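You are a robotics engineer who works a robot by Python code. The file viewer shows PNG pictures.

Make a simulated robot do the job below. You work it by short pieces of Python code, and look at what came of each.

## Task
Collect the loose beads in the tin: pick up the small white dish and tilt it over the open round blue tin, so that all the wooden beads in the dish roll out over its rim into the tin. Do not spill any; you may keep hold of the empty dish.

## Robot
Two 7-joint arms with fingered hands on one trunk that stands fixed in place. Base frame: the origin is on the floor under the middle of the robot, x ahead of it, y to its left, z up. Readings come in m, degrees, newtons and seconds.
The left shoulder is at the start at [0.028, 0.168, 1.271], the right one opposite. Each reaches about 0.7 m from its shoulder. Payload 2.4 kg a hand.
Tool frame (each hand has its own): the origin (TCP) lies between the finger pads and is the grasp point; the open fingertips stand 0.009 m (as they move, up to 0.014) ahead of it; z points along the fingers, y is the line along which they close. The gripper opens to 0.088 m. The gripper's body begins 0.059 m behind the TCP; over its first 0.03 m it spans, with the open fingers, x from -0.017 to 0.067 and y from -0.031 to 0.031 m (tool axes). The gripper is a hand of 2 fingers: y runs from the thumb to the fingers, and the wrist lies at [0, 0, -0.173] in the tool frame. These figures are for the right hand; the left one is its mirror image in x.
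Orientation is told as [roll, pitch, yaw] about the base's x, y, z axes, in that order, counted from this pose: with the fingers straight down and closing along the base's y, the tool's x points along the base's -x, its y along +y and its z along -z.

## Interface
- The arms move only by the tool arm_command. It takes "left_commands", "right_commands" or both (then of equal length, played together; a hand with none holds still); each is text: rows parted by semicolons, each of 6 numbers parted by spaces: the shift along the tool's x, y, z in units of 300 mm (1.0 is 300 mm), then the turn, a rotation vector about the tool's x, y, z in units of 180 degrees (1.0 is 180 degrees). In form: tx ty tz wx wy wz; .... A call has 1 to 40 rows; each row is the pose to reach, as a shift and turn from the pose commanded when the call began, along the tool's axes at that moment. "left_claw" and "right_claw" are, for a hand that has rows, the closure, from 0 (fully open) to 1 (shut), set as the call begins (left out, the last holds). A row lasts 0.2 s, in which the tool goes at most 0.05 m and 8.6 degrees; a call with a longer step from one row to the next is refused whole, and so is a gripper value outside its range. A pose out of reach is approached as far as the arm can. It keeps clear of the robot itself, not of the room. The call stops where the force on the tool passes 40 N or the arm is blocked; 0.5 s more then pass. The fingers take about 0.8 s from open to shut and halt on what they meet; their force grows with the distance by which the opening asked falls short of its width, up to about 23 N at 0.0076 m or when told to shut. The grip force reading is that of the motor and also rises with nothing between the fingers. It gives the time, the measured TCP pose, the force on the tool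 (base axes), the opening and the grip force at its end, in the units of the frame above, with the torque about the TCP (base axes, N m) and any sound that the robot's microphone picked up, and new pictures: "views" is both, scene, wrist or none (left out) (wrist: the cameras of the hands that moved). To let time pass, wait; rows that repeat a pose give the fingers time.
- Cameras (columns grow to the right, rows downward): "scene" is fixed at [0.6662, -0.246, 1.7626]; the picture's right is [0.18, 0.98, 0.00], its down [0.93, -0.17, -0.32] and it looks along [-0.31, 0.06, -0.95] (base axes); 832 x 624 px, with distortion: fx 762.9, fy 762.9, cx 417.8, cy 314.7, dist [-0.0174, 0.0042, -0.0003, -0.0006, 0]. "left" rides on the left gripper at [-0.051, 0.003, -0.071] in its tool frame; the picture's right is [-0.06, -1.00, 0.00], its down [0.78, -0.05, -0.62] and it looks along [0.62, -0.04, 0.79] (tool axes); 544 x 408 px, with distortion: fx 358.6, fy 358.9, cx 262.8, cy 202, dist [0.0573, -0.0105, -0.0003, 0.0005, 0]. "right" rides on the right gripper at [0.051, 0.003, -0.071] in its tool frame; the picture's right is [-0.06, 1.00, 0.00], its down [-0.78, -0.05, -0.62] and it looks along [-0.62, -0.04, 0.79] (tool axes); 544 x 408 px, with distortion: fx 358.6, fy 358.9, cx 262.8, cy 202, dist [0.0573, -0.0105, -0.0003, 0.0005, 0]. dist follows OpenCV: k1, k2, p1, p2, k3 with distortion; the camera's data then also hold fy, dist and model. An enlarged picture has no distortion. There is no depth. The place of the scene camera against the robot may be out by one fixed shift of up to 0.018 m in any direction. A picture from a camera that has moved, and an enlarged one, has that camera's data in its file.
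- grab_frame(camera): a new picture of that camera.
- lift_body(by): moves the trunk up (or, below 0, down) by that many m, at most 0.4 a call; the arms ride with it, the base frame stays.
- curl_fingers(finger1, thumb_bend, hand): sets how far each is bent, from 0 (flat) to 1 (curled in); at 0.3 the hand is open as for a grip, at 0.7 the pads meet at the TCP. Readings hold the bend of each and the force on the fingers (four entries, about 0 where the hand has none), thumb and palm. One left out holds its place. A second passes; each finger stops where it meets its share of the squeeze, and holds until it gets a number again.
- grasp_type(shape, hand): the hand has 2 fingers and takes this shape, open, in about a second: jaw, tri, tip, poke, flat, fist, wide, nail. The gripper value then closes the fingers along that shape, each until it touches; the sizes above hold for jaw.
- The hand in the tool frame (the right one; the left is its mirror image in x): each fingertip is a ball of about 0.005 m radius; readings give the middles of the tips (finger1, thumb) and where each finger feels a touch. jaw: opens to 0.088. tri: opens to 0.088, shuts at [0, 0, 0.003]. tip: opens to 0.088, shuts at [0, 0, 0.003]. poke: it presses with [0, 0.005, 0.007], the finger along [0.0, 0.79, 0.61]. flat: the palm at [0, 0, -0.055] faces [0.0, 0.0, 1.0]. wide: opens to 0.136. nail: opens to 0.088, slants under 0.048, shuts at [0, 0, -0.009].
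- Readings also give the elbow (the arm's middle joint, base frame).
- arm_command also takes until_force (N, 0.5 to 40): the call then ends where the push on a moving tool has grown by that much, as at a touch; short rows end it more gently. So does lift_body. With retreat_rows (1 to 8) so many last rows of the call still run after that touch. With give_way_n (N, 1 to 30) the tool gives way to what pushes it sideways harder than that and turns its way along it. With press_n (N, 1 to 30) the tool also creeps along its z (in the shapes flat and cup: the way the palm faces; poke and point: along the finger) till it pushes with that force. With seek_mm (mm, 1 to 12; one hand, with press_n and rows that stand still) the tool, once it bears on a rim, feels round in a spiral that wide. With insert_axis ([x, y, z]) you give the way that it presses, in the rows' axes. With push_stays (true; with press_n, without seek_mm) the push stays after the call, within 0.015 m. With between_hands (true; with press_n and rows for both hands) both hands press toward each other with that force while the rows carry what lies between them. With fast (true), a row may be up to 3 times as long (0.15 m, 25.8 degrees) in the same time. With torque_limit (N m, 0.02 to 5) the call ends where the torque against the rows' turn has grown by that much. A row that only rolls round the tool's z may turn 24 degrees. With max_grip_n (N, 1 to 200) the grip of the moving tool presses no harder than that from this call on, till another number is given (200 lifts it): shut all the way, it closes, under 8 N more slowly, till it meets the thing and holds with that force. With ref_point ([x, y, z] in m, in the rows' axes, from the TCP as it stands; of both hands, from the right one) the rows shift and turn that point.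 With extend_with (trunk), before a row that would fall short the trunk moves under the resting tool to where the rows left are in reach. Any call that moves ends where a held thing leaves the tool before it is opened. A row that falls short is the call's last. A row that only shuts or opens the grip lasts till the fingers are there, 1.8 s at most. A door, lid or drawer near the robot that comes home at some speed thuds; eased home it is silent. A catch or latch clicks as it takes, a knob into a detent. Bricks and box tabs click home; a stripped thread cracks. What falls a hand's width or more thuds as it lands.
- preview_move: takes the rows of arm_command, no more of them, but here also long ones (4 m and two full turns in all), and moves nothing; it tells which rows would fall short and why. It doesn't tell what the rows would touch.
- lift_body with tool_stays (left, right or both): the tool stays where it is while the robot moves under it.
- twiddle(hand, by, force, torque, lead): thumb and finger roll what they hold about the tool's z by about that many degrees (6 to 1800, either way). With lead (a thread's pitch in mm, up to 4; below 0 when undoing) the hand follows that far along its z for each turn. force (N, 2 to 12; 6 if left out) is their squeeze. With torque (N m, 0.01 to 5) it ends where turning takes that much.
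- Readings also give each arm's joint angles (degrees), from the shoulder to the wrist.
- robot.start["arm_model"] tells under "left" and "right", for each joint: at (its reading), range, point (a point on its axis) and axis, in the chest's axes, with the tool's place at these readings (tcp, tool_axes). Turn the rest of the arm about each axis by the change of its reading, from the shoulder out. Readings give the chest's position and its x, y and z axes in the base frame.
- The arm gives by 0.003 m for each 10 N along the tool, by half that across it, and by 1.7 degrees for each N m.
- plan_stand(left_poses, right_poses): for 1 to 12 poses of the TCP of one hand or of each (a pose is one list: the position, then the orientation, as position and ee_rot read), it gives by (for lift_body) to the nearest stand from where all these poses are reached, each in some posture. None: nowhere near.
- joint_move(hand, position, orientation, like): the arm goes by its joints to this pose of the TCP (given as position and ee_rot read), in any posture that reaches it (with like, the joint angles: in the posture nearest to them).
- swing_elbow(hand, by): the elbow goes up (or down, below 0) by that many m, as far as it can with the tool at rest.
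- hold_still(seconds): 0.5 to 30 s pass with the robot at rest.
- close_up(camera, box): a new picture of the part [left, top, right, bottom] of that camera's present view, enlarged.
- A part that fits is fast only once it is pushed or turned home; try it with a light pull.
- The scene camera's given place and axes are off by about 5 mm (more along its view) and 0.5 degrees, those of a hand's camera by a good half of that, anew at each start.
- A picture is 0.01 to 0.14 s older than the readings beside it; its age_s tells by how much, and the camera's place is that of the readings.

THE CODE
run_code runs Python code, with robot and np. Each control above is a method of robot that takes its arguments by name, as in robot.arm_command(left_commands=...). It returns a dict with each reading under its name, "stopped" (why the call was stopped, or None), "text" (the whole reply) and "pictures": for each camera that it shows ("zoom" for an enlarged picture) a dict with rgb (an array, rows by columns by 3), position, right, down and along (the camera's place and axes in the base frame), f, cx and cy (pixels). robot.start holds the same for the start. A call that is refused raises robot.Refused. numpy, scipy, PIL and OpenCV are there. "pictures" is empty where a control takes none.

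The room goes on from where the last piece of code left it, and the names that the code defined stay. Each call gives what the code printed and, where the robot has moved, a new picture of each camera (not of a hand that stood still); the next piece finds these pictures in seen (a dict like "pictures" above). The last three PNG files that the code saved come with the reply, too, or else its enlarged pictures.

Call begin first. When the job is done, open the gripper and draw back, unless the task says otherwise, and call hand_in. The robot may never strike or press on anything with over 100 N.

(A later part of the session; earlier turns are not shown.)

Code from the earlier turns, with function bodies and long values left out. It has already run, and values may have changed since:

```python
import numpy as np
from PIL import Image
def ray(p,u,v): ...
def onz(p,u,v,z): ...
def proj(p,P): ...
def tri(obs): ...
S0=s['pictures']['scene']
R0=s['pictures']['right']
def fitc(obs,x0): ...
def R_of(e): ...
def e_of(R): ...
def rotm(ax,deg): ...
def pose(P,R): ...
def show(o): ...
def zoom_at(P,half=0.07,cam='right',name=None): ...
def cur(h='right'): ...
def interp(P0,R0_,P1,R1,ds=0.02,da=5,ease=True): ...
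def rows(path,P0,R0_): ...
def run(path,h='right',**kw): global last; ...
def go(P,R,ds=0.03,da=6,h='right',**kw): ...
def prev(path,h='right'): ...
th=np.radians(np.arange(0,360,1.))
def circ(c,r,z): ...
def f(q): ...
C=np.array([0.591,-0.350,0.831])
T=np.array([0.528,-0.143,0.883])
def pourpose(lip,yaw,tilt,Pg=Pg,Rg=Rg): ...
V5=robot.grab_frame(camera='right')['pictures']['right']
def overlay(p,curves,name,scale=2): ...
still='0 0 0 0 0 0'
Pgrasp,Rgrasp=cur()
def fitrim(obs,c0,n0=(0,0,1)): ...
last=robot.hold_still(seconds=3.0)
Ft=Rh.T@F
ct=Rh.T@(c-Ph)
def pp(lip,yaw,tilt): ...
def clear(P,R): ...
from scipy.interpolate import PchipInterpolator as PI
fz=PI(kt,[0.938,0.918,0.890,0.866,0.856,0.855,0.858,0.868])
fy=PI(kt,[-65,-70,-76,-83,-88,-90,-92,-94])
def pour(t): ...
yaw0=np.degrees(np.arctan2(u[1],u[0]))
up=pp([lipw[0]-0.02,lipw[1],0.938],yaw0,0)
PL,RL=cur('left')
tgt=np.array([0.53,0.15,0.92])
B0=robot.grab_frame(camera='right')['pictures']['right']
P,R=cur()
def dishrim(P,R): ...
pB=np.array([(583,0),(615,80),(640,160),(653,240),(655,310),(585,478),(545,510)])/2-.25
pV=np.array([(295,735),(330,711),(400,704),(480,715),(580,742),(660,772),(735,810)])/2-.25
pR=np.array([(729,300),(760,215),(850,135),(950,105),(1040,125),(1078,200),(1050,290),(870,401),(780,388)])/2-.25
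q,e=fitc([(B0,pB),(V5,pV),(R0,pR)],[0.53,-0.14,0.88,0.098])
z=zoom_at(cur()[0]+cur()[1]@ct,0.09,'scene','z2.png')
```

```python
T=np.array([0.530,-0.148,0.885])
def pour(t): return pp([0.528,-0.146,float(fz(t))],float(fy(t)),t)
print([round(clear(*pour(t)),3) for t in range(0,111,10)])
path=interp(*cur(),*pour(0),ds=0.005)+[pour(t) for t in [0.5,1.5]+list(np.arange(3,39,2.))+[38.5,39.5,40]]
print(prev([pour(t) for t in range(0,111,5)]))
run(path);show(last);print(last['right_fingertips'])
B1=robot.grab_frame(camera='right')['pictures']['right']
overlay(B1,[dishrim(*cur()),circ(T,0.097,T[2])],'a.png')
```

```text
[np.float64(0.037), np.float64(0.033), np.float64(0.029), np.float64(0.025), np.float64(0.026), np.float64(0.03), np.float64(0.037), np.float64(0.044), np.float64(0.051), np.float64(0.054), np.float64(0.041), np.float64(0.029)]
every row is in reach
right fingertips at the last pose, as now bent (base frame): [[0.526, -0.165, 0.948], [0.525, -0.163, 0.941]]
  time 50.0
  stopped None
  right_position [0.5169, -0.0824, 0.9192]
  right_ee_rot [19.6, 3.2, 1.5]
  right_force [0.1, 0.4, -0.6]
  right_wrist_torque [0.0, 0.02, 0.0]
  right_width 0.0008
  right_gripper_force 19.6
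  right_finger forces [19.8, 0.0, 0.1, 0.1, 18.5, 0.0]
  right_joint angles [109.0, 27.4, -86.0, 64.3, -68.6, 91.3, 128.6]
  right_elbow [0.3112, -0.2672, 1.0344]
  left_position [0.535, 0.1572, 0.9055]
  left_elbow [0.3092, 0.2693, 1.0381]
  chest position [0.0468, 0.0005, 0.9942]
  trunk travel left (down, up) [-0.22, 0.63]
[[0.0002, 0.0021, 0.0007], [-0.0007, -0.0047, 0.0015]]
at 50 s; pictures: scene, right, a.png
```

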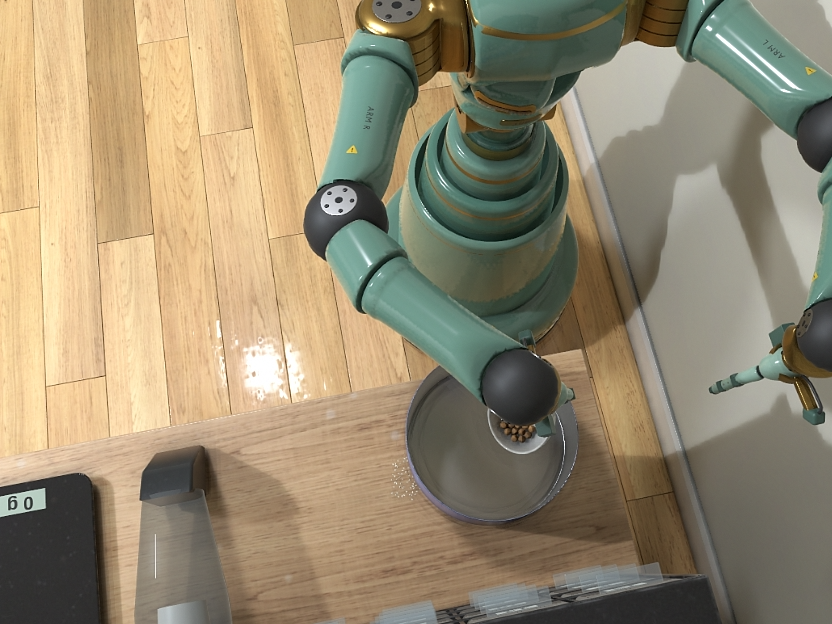

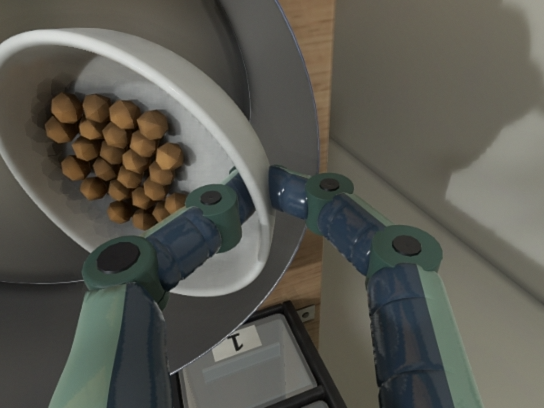

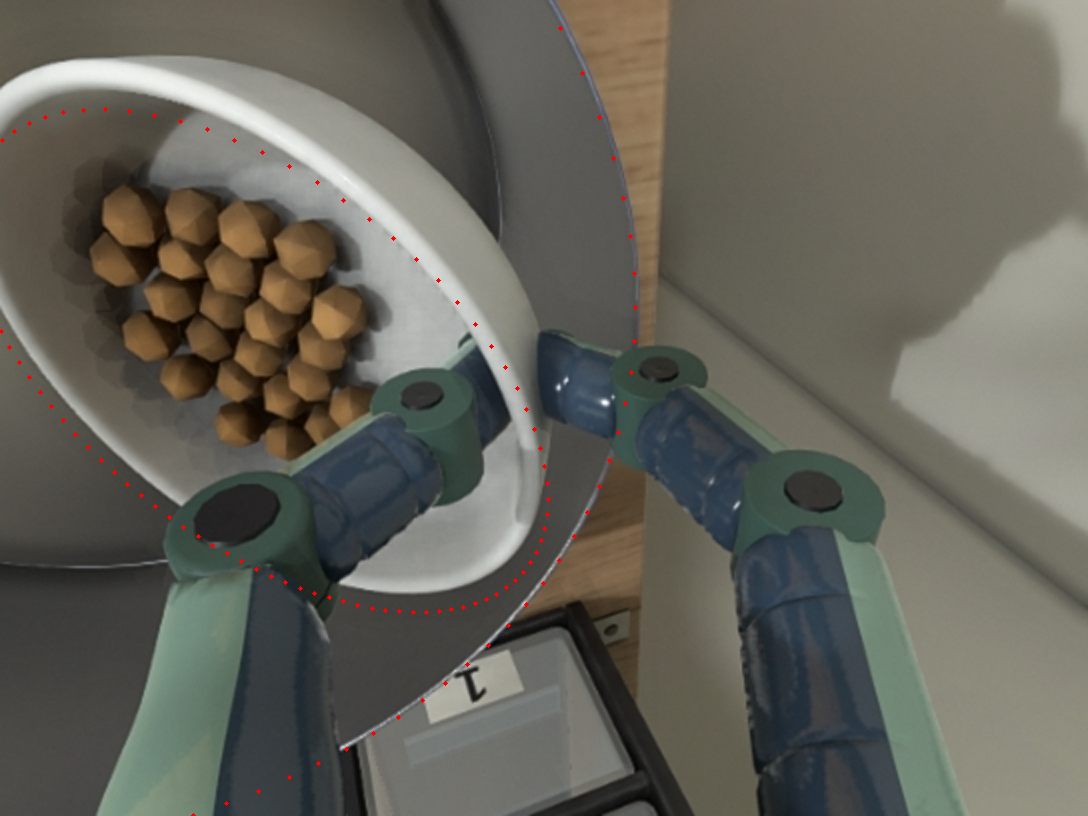

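```python
path=[pour(t) for t in [40.5,41.5]+list(np.arange(43,69,1.25))+[69.3,70,70,70]]
run(path);show(last);print([l for l in last['text'].split('\n') if 'sound' in l or 'hear' in l])
z=zoom_at([0.53,-0.148,0.85],0.15,'scene','z2.png')
```

```text
time 56.2
  stopped None
  right_position [0.5266, -0.1114, 0.9257]
  right_ee_rot [49.9, 6.4, -5.0]
  right_force [0.3, 0.6, -1.0]
  right_wrist_torque [-0.01, 0.02, -0.01]
  right_width 0.0008
  right_gripper_force 20.1
  right_finger forces [19.0, 0.1, 0.0, 0.0, 18.4, 0.0]
  right_joint angles [97.3, 39.2, -73.6, 64.3, -53.0, 80.7, 123.2]
  right_elbow [0.2896, -0.3169, 0.9895]
  left_position [0.5351, 0.1568, 0.907]
  left_elbow [0.3092, 0.2693, 1.0381]
  chest position [0.0468, 0.0003, 0.9927]
  trunk travel left (down, up) [-0.22, 0.63]
[]
at 56 s; pictures: scene, right, z2.png
```

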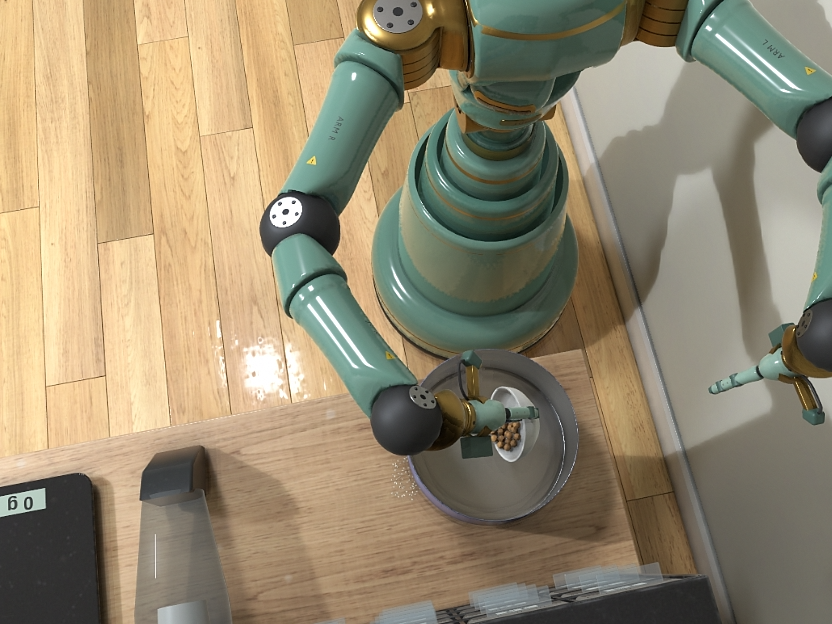

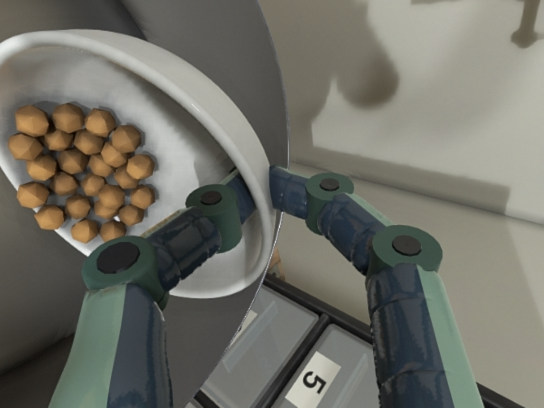

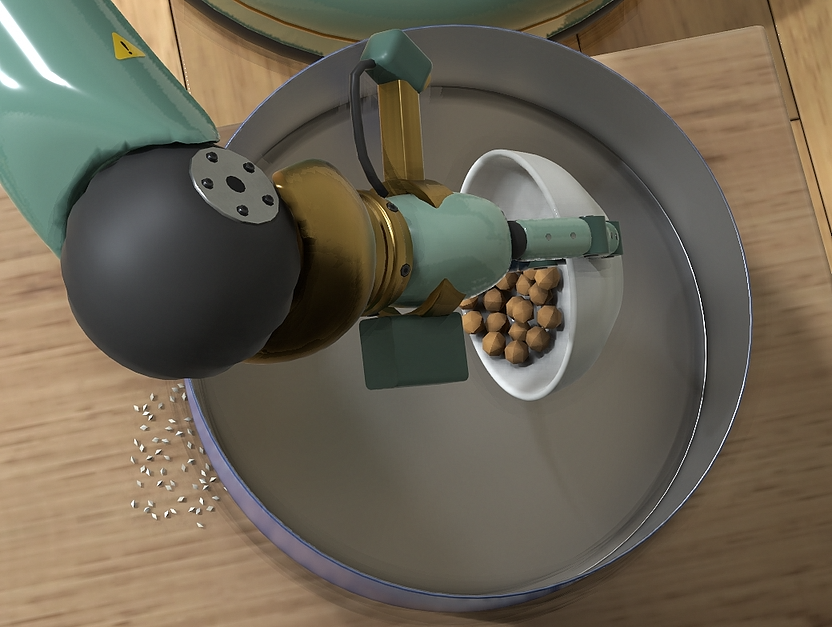

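```python
fz=PI([0,15,30,45,60,70,80,92,110],[0.938,0.918,0.890,0.866,0.856,0.855,0.848,0.848,0.865])
print([round(clear(*pour(t)),3) for t in range(70,111,5)])
path=[pour(t) for t in list(np.arange(70.5,92,0.75))+[92,92,92]]
run(path);show(last);print([l for l in last['text'].split('\n') if 'sound' in l or 'hear' in l])
z=zoom_at([0.53,-0.148,0.85],0.15,'scene','z2.png')
```

```text
[np.float64(0.044), np.float64(0.047), np.float64(0.045), np.float64(0.045), np.float64(0.044), np.float64(0.037), np.float64(0.032), np.float64(0.028), np.float64(0.026)]
  time 62.7
  stopped None
  right_position [0.5279, -0.1408, 0.929]
  right_ee_rot [71.4, 8.1, -4.9]
  right_force [-0.6, -0.6, -1.3]
  right_wrist_torque [-0.01, -0.03, -0.03]
  right_width 0.001
  right_gripper_force 20.5
  right_finger forces [18.7, 0.0, 0.0, 0.1, 18.6, 0.1]
  right_joint angles [85.8, 43.7, -63.5, 61.0, -38.2, 78.4, 112.5]
  right_elbow [0.2707, -0.3376, 0.9524]
  left_position [0.5351, 0.1566, 0.907]
  left_elbow [0.3092, 0.2693, 1.0381]
  chest position [0.0467, 0.0002, 0.9927]
  trunk travel left (down, up) [-0.22, 0.63]
[]
at 63 s; pictures: scene, right, z2.png
```

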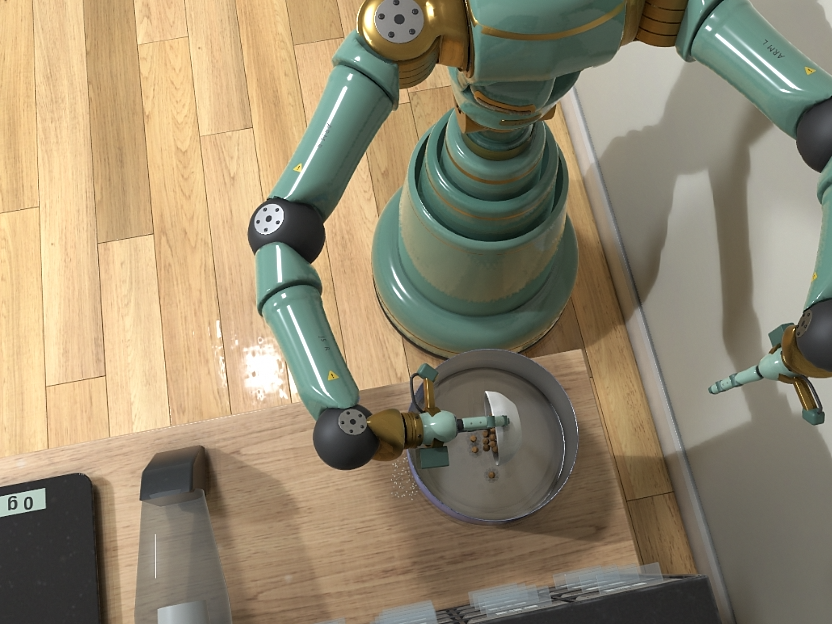

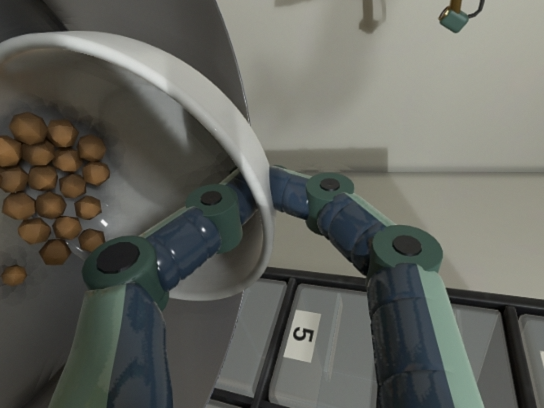

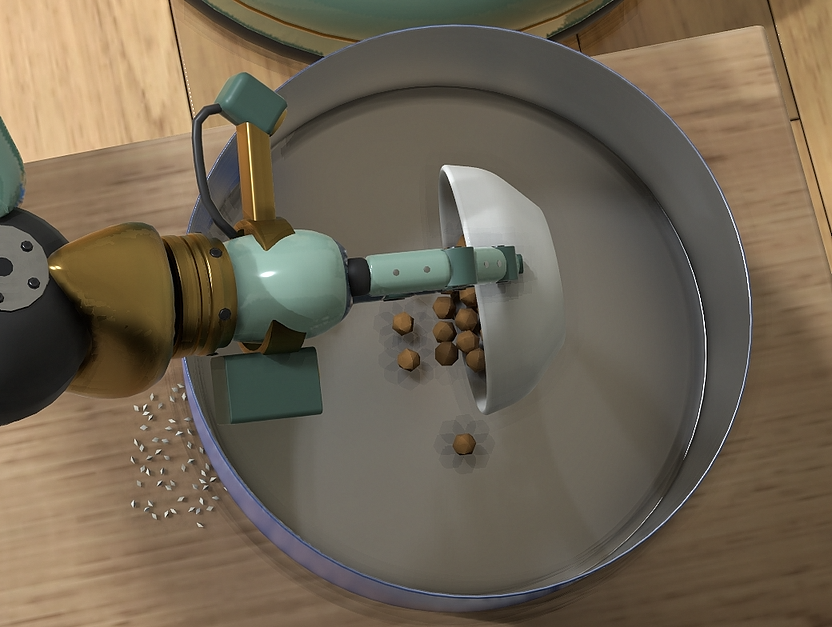

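```python
path=[pour(t) for t in list(np.arange(92.5,108,0.7))+[108,108,108]]
run(path);show(last);print([l for l in last['text'].split('\n') if 'sound' in l or 'hear' in l])
z=zoom_at([0.53,-0.148,0.85],0.15,'scene','z2.png')
```

```text
time 68.3
  stopped None
  right_position [0.5269, -0.1627, 0.9392]
  right_ee_rot [88.1, 8.6, -3.7]
  right_force [0.1, 0.4, -1.1]
  right_wrist_torque [0.0, -0.01, -0.02]
  right_width 0.0011
  right_gripper_force 20.1
  right_finger forces [18.7, 0.1, 0.1, 0.0, 18.8, 0.1]
  right_joint angles [78.1, 44.5, -55.8, 57.4, -26.3, 79.9, 105.8]
  right_elbow [0.2595, -0.3392, 0.9303]
  left_position [0.5351, 0.1565, 0.907]
  left_elbow [0.3092, 0.2693, 1.0381]
  chest position [0.0467, 0.0001, 0.9927]
  trunk travel left (down, up) [-0.22, 0.63]
[]
at 68 s; pictures: scene, right, z2.png
```

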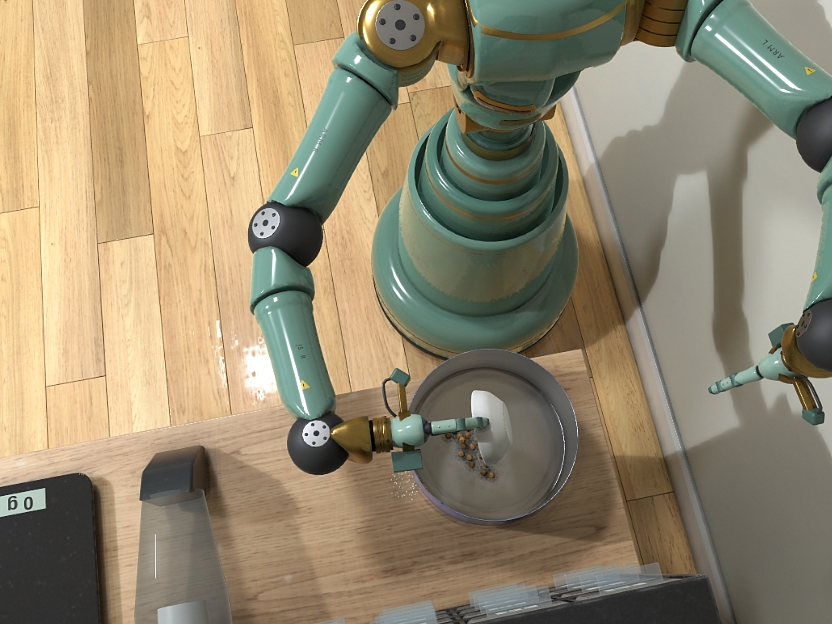

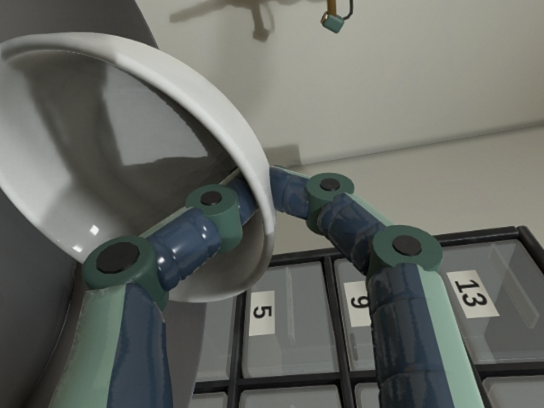

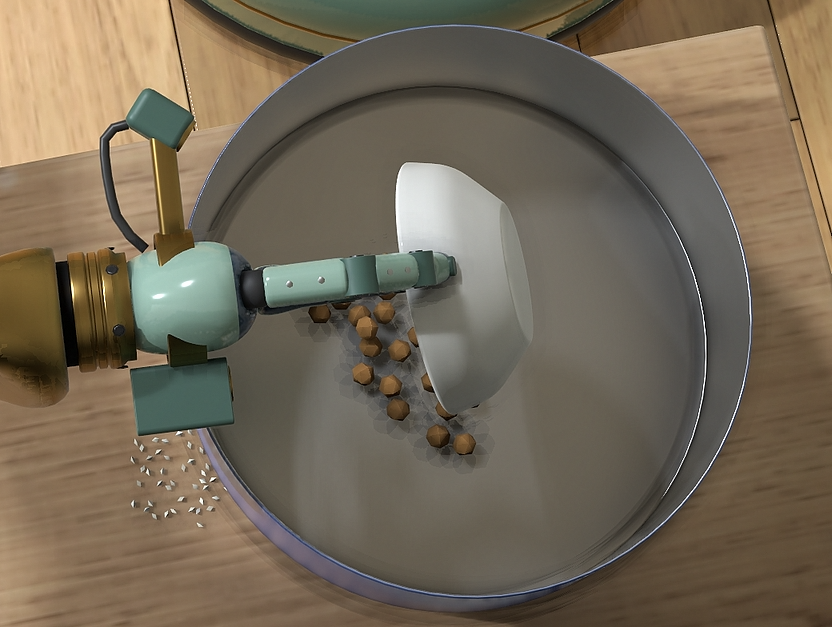

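```python
last=robot.hold_still(seconds=1.0)
def pback(t): return pp([0.528,-0.146,float(np.interp(t,[0,30,60,108],[0.940,0.905,0.875,0.865]))],float(fy(t)),t)
path=[pback(t) for t in [107,105]+list(np.arange(102,2,-3.))+[1,0]]
print(min(clear(*p) for p in path))
run(path);show(last)
z=zoom_at([0.53,-0.128,0.85],0.16,'scene','z2.png')
```

```text
0.03144094188633052
  time 77.7
  stopped None
  right_position [0.4955, -0.0745, 0.9318]
  right_ee_rot [-19.8, -2.4, 16.9]
  right_force [-0.1, -0.7, -0.8]
  right_wrist_torque [0.03, 0.04, -0.01]
  right_width 0.0011
  right_gripper_force 19.9
  right_finger forces [20.7, 0.0, 0.0, 0.0, 18.6, 0.0]
  right_joint angles [121.7, 16.4, -101.0, 76.2, -85.5, 101.7, 129.6]
  right_elbow [0.3127, -0.2173, 1.0812]
  left_position [0.5344, 0.1568, 0.9059]
  left_elbow [0.3086, 0.2666, 1.0357]
  chest position [0.0479, 0.0009, 0.9917]
  trunk travel left (down, up) [-0.22, 0.63]
at 78 s; pictures: scene, right, z2.png
```

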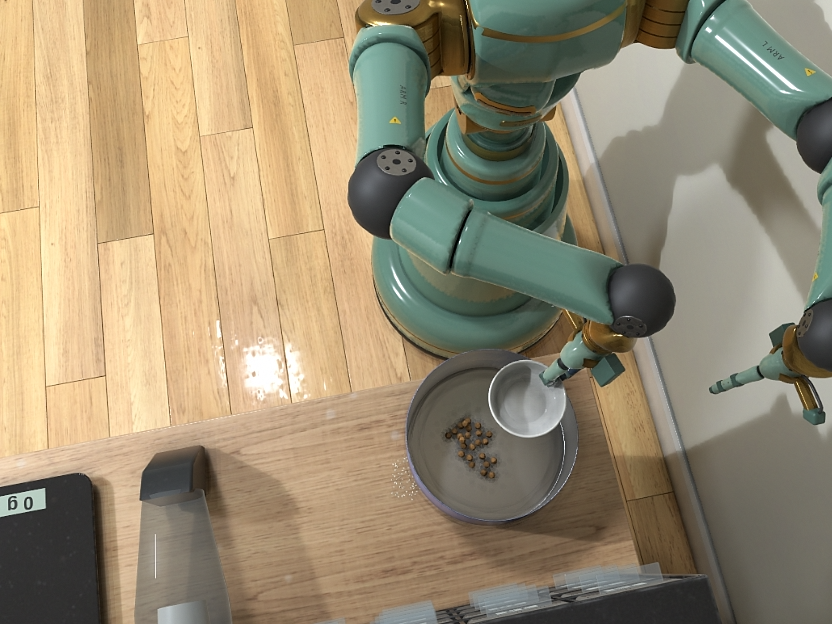

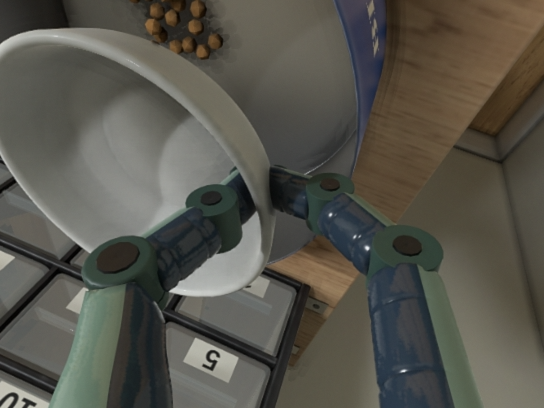

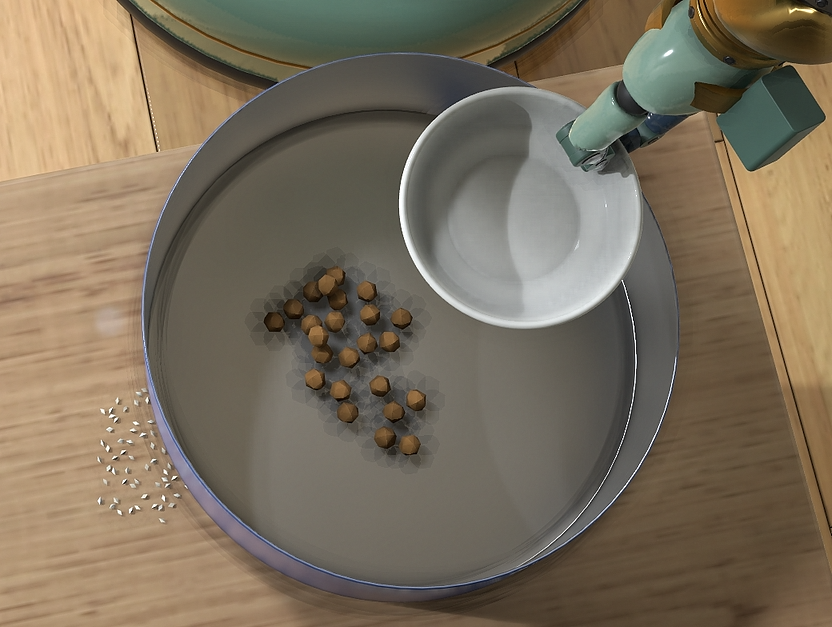

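```python
go(*up,ds=0.02,da=5)
Pd,Rd=pp(C+rotm([0,0,1],yaw0)@[0.042,0,0],yaw0,0)
print(Pd,Pgrasp)
go(Pd+[0,0,0.02],Rd,ds=0.018)
go(Pd+[0,0,-0.008],Rd,ds=0.002,until_force=2.0);show(last)
last=robot.hold_still(seconds=0.6);print(last['right_mean force'],last['right_position'])
```

```text
[ 0.55417612 -0.35520071  0.82354498] [ 0.5523 -0.3487  0.8211]
STOPPED stopped in row 18 (right hand): the force on the tool changed by as much as was asked; the commanded pose now lies on the row's line, as far along as the tool got
  time 89.9
  stopped stopped in row 18 (right hand): the force on the tool changed by as much as was asked; the commanded pose now lies on the row's line, as far along as the tool got
  right_position [0.5538, -0.356, 0.8209]
  right_ee_rot [-19.8, -2.9, 90.3]
  right_force [-0.2, -0.3, 0.5]
  right_wrist_torque [-0.03, 0.0, -0.01]
  right_width 0.0013
  right_gripper_force 19.8
  right_finger forces [20.8, 0.1, 0.0, 0.1, 18.8, 0.1]
  right_joint angles [103.8, 54.8, -98.0, 63.6, -85.9, 66.6, 8.7]
  right_elbow [0.2373, -0.3715, 0.996]
  left_position [0.5347, 0.1549, 0.9061]
  left_elbow [0.3114, 0.2669, 1.0375]
  chest position [0.0467, -0.0008, 0.9923]
  trunk travel left (down, up) [-0.221, 0.629]
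[0.24, -0.33, 0.85] [0.5539, -0.3559, 0.821]
at 91 s; pictures: scene, right
```

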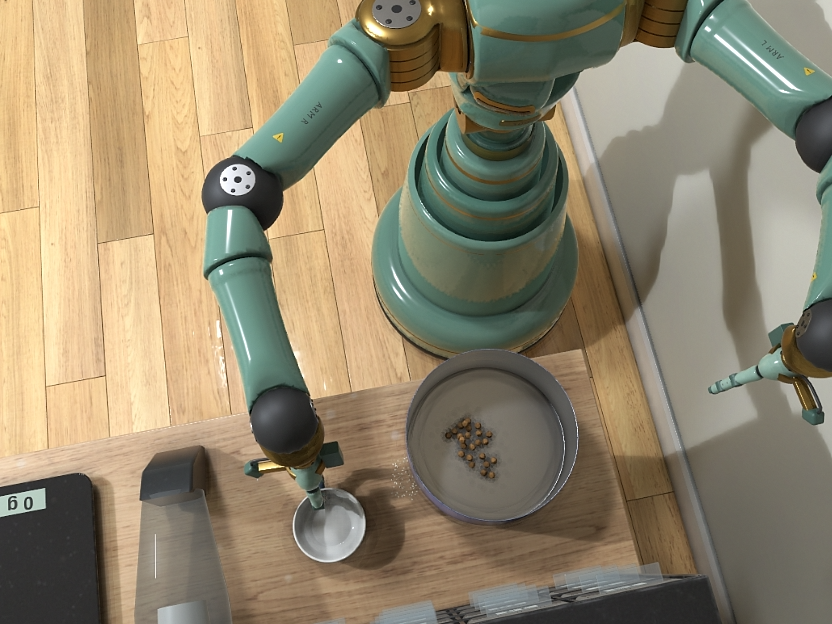

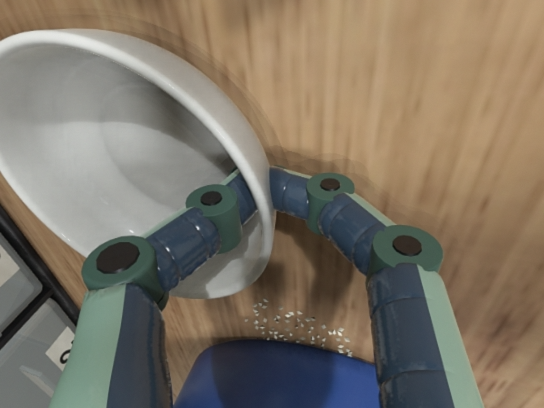

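```python
last=robot.arm_command(right_commands=';'.join([still]*4),right_claw=0.88)
last=robot.arm_command(right_commands=';'.join([still]*4),right_claw=0.72);show(last);print(last['right_fingertips'],last['right_mean force'])
```

```text
time 93.5
  stopped None
  right_position [0.5534, -0.3565, 0.8209]
  right_ee_rot [-19.8, -2.9, 90.3]
  right_force [0.3, 0.0, -0.5]
  right_wrist_torque [-0.01, -0.02, -0.02]
  right_width 0.0248
  right_gripper_force 0.0
  right_finger forces [0.0, 0.0, 0.0, 0.1, 0.0, 0.0]
  right_joint angles [103.8, 55.0, -98.0, 63.8, -86.0, 66.6, 8.8]
  right_elbow [0.238, -0.3736, 0.9982]
  left_position [0.5347, 0.1549, 0.9062]
  left_elbow [0.3065, 0.2652, 1.0375]
  chest position [0.0468, -0.0008, 0.9923]
  trunk travel left (down, up) [-0.221, 0.629]
[[-0.0004, 0.0179, 0.0038], [-0.0002, -0.0176, 0.0029]] [0.02, -0.02, 0.2]
at 94 s; pictures: scene, right
```

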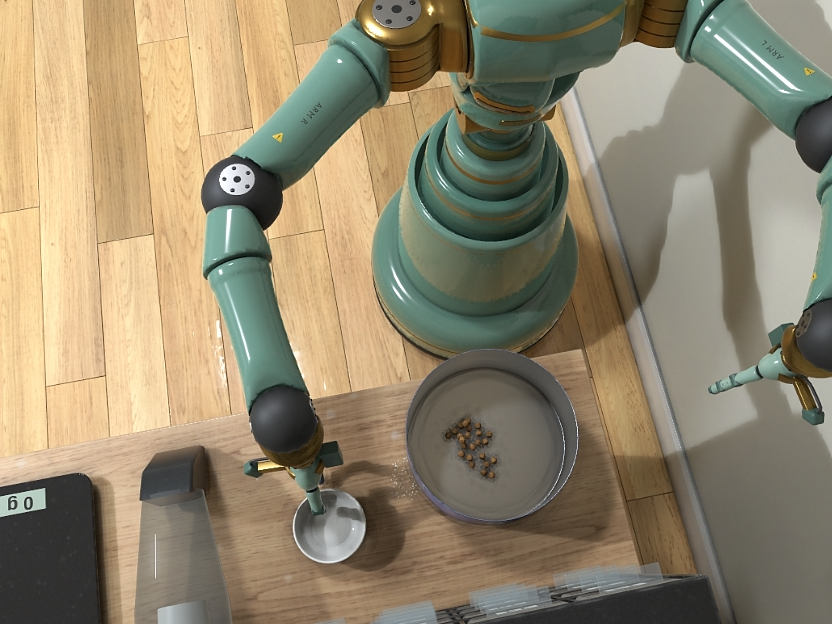

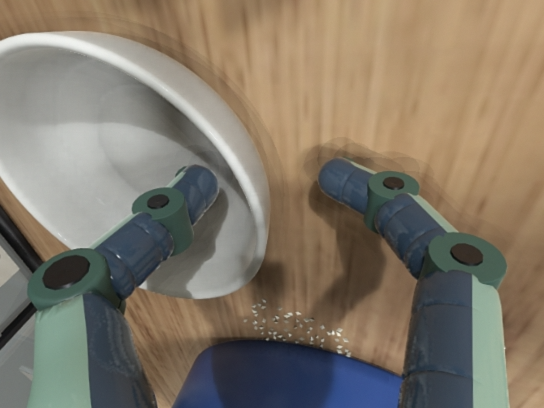

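```python
P,R=cur()
go(P-0.08*R[:,2],R,ds=0.015)
go([0.42,-0.36,0.99],R,ds=0.03,right_claw=0.0);show(last)
z=zoom_at([0.53,-0.148,0.80],0.07,'scene','z1.png')
z=robot.close_up(camera='scene',box=[260,330,620,600]);Image.fromarray(z['pictures']['zoom']['rgb']).save('z2.png')
S1=robot.grab_frame(camera='scene')['pictures']['scene']
d=np.abs(S1['rgb'].astype(int)-S0['rgb'].astype(int)).clip(0,85)*3
Image.fromarray(d.astype(np.uint8)).save('diff.png')
```

```text
time 97.7
  stopped None
  right_position [0.4222, -0.359, 0.9897]
  right_ee_rot [-19.5, -3.0, 90.2]
  right_force [-0.1, -1.0, 1.0]
  right_wrist_torque [0.06, 0.0, 0.03]
  right_width 0.0881
  right_gripper_force 0.2
  right_finger forces [0.0, 0.1, 0.0, 0.1, 0.1, 0.0]
  right_joint angles [127.1, 75.2, -87.7, 94.3, -84.6, 98.5, 20.5]
  right_elbow [0.1454, -0.425, 1.0331]
  left_position [0.5346, 0.1547, 0.9061]
  left_elbow [0.3091, 0.2664, 1.0375]
  chest position [0.0465, -0.0003, 0.9922]
  trunk travel left (down, up) [-0.221, 0.629]
at 98 s; pictures: scene, right, z1.png, z2.png, diff.png
```

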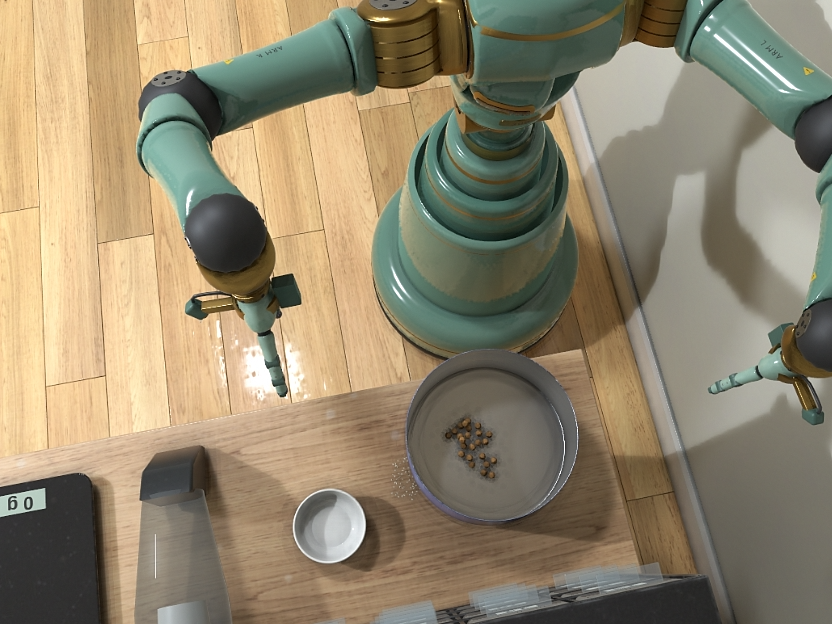

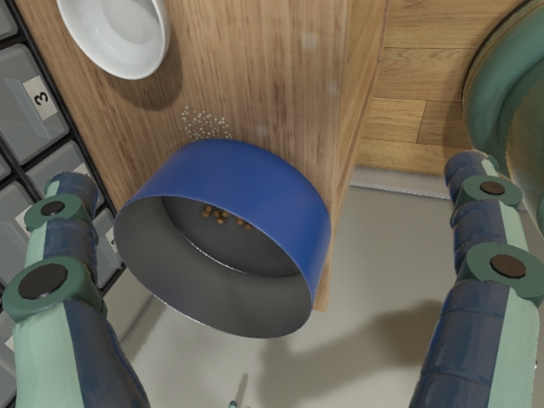

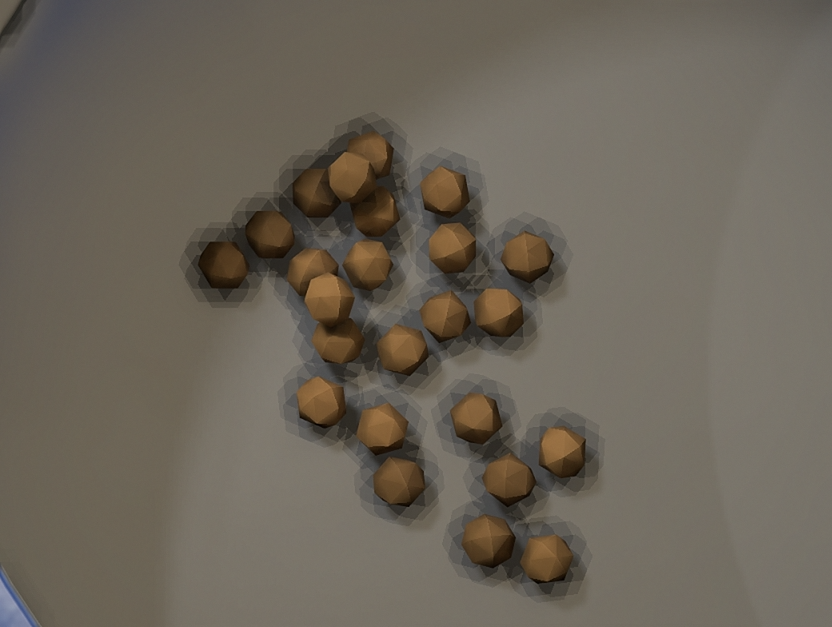

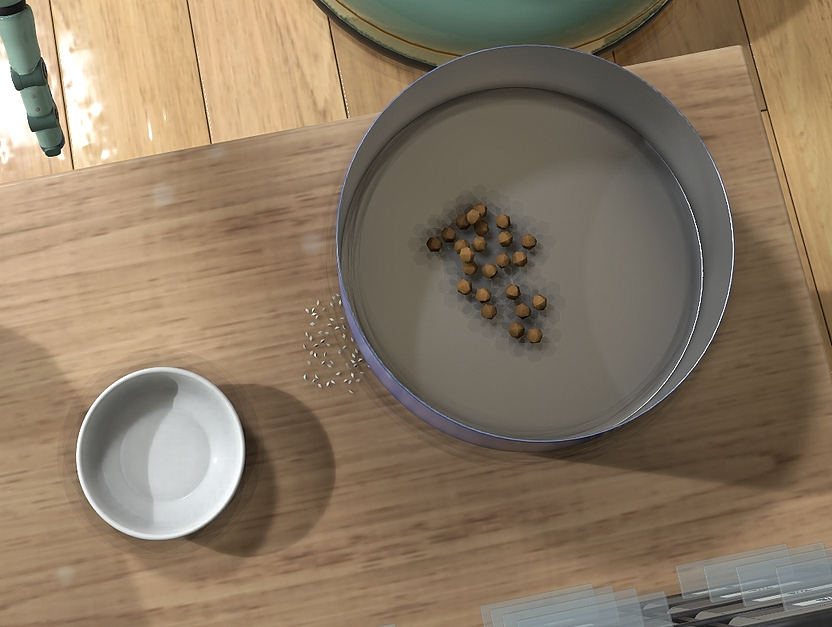

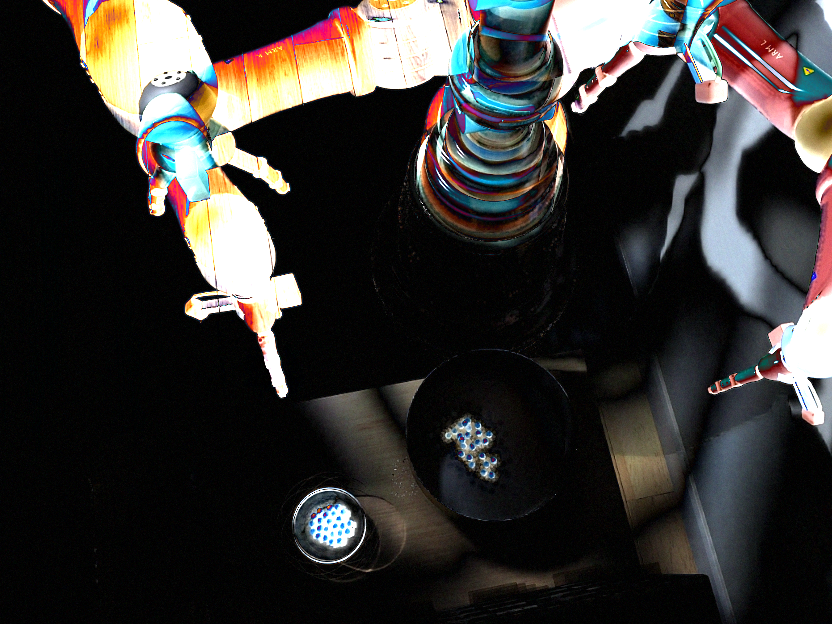

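Request:
hand_in()

```text
Handed in.
```

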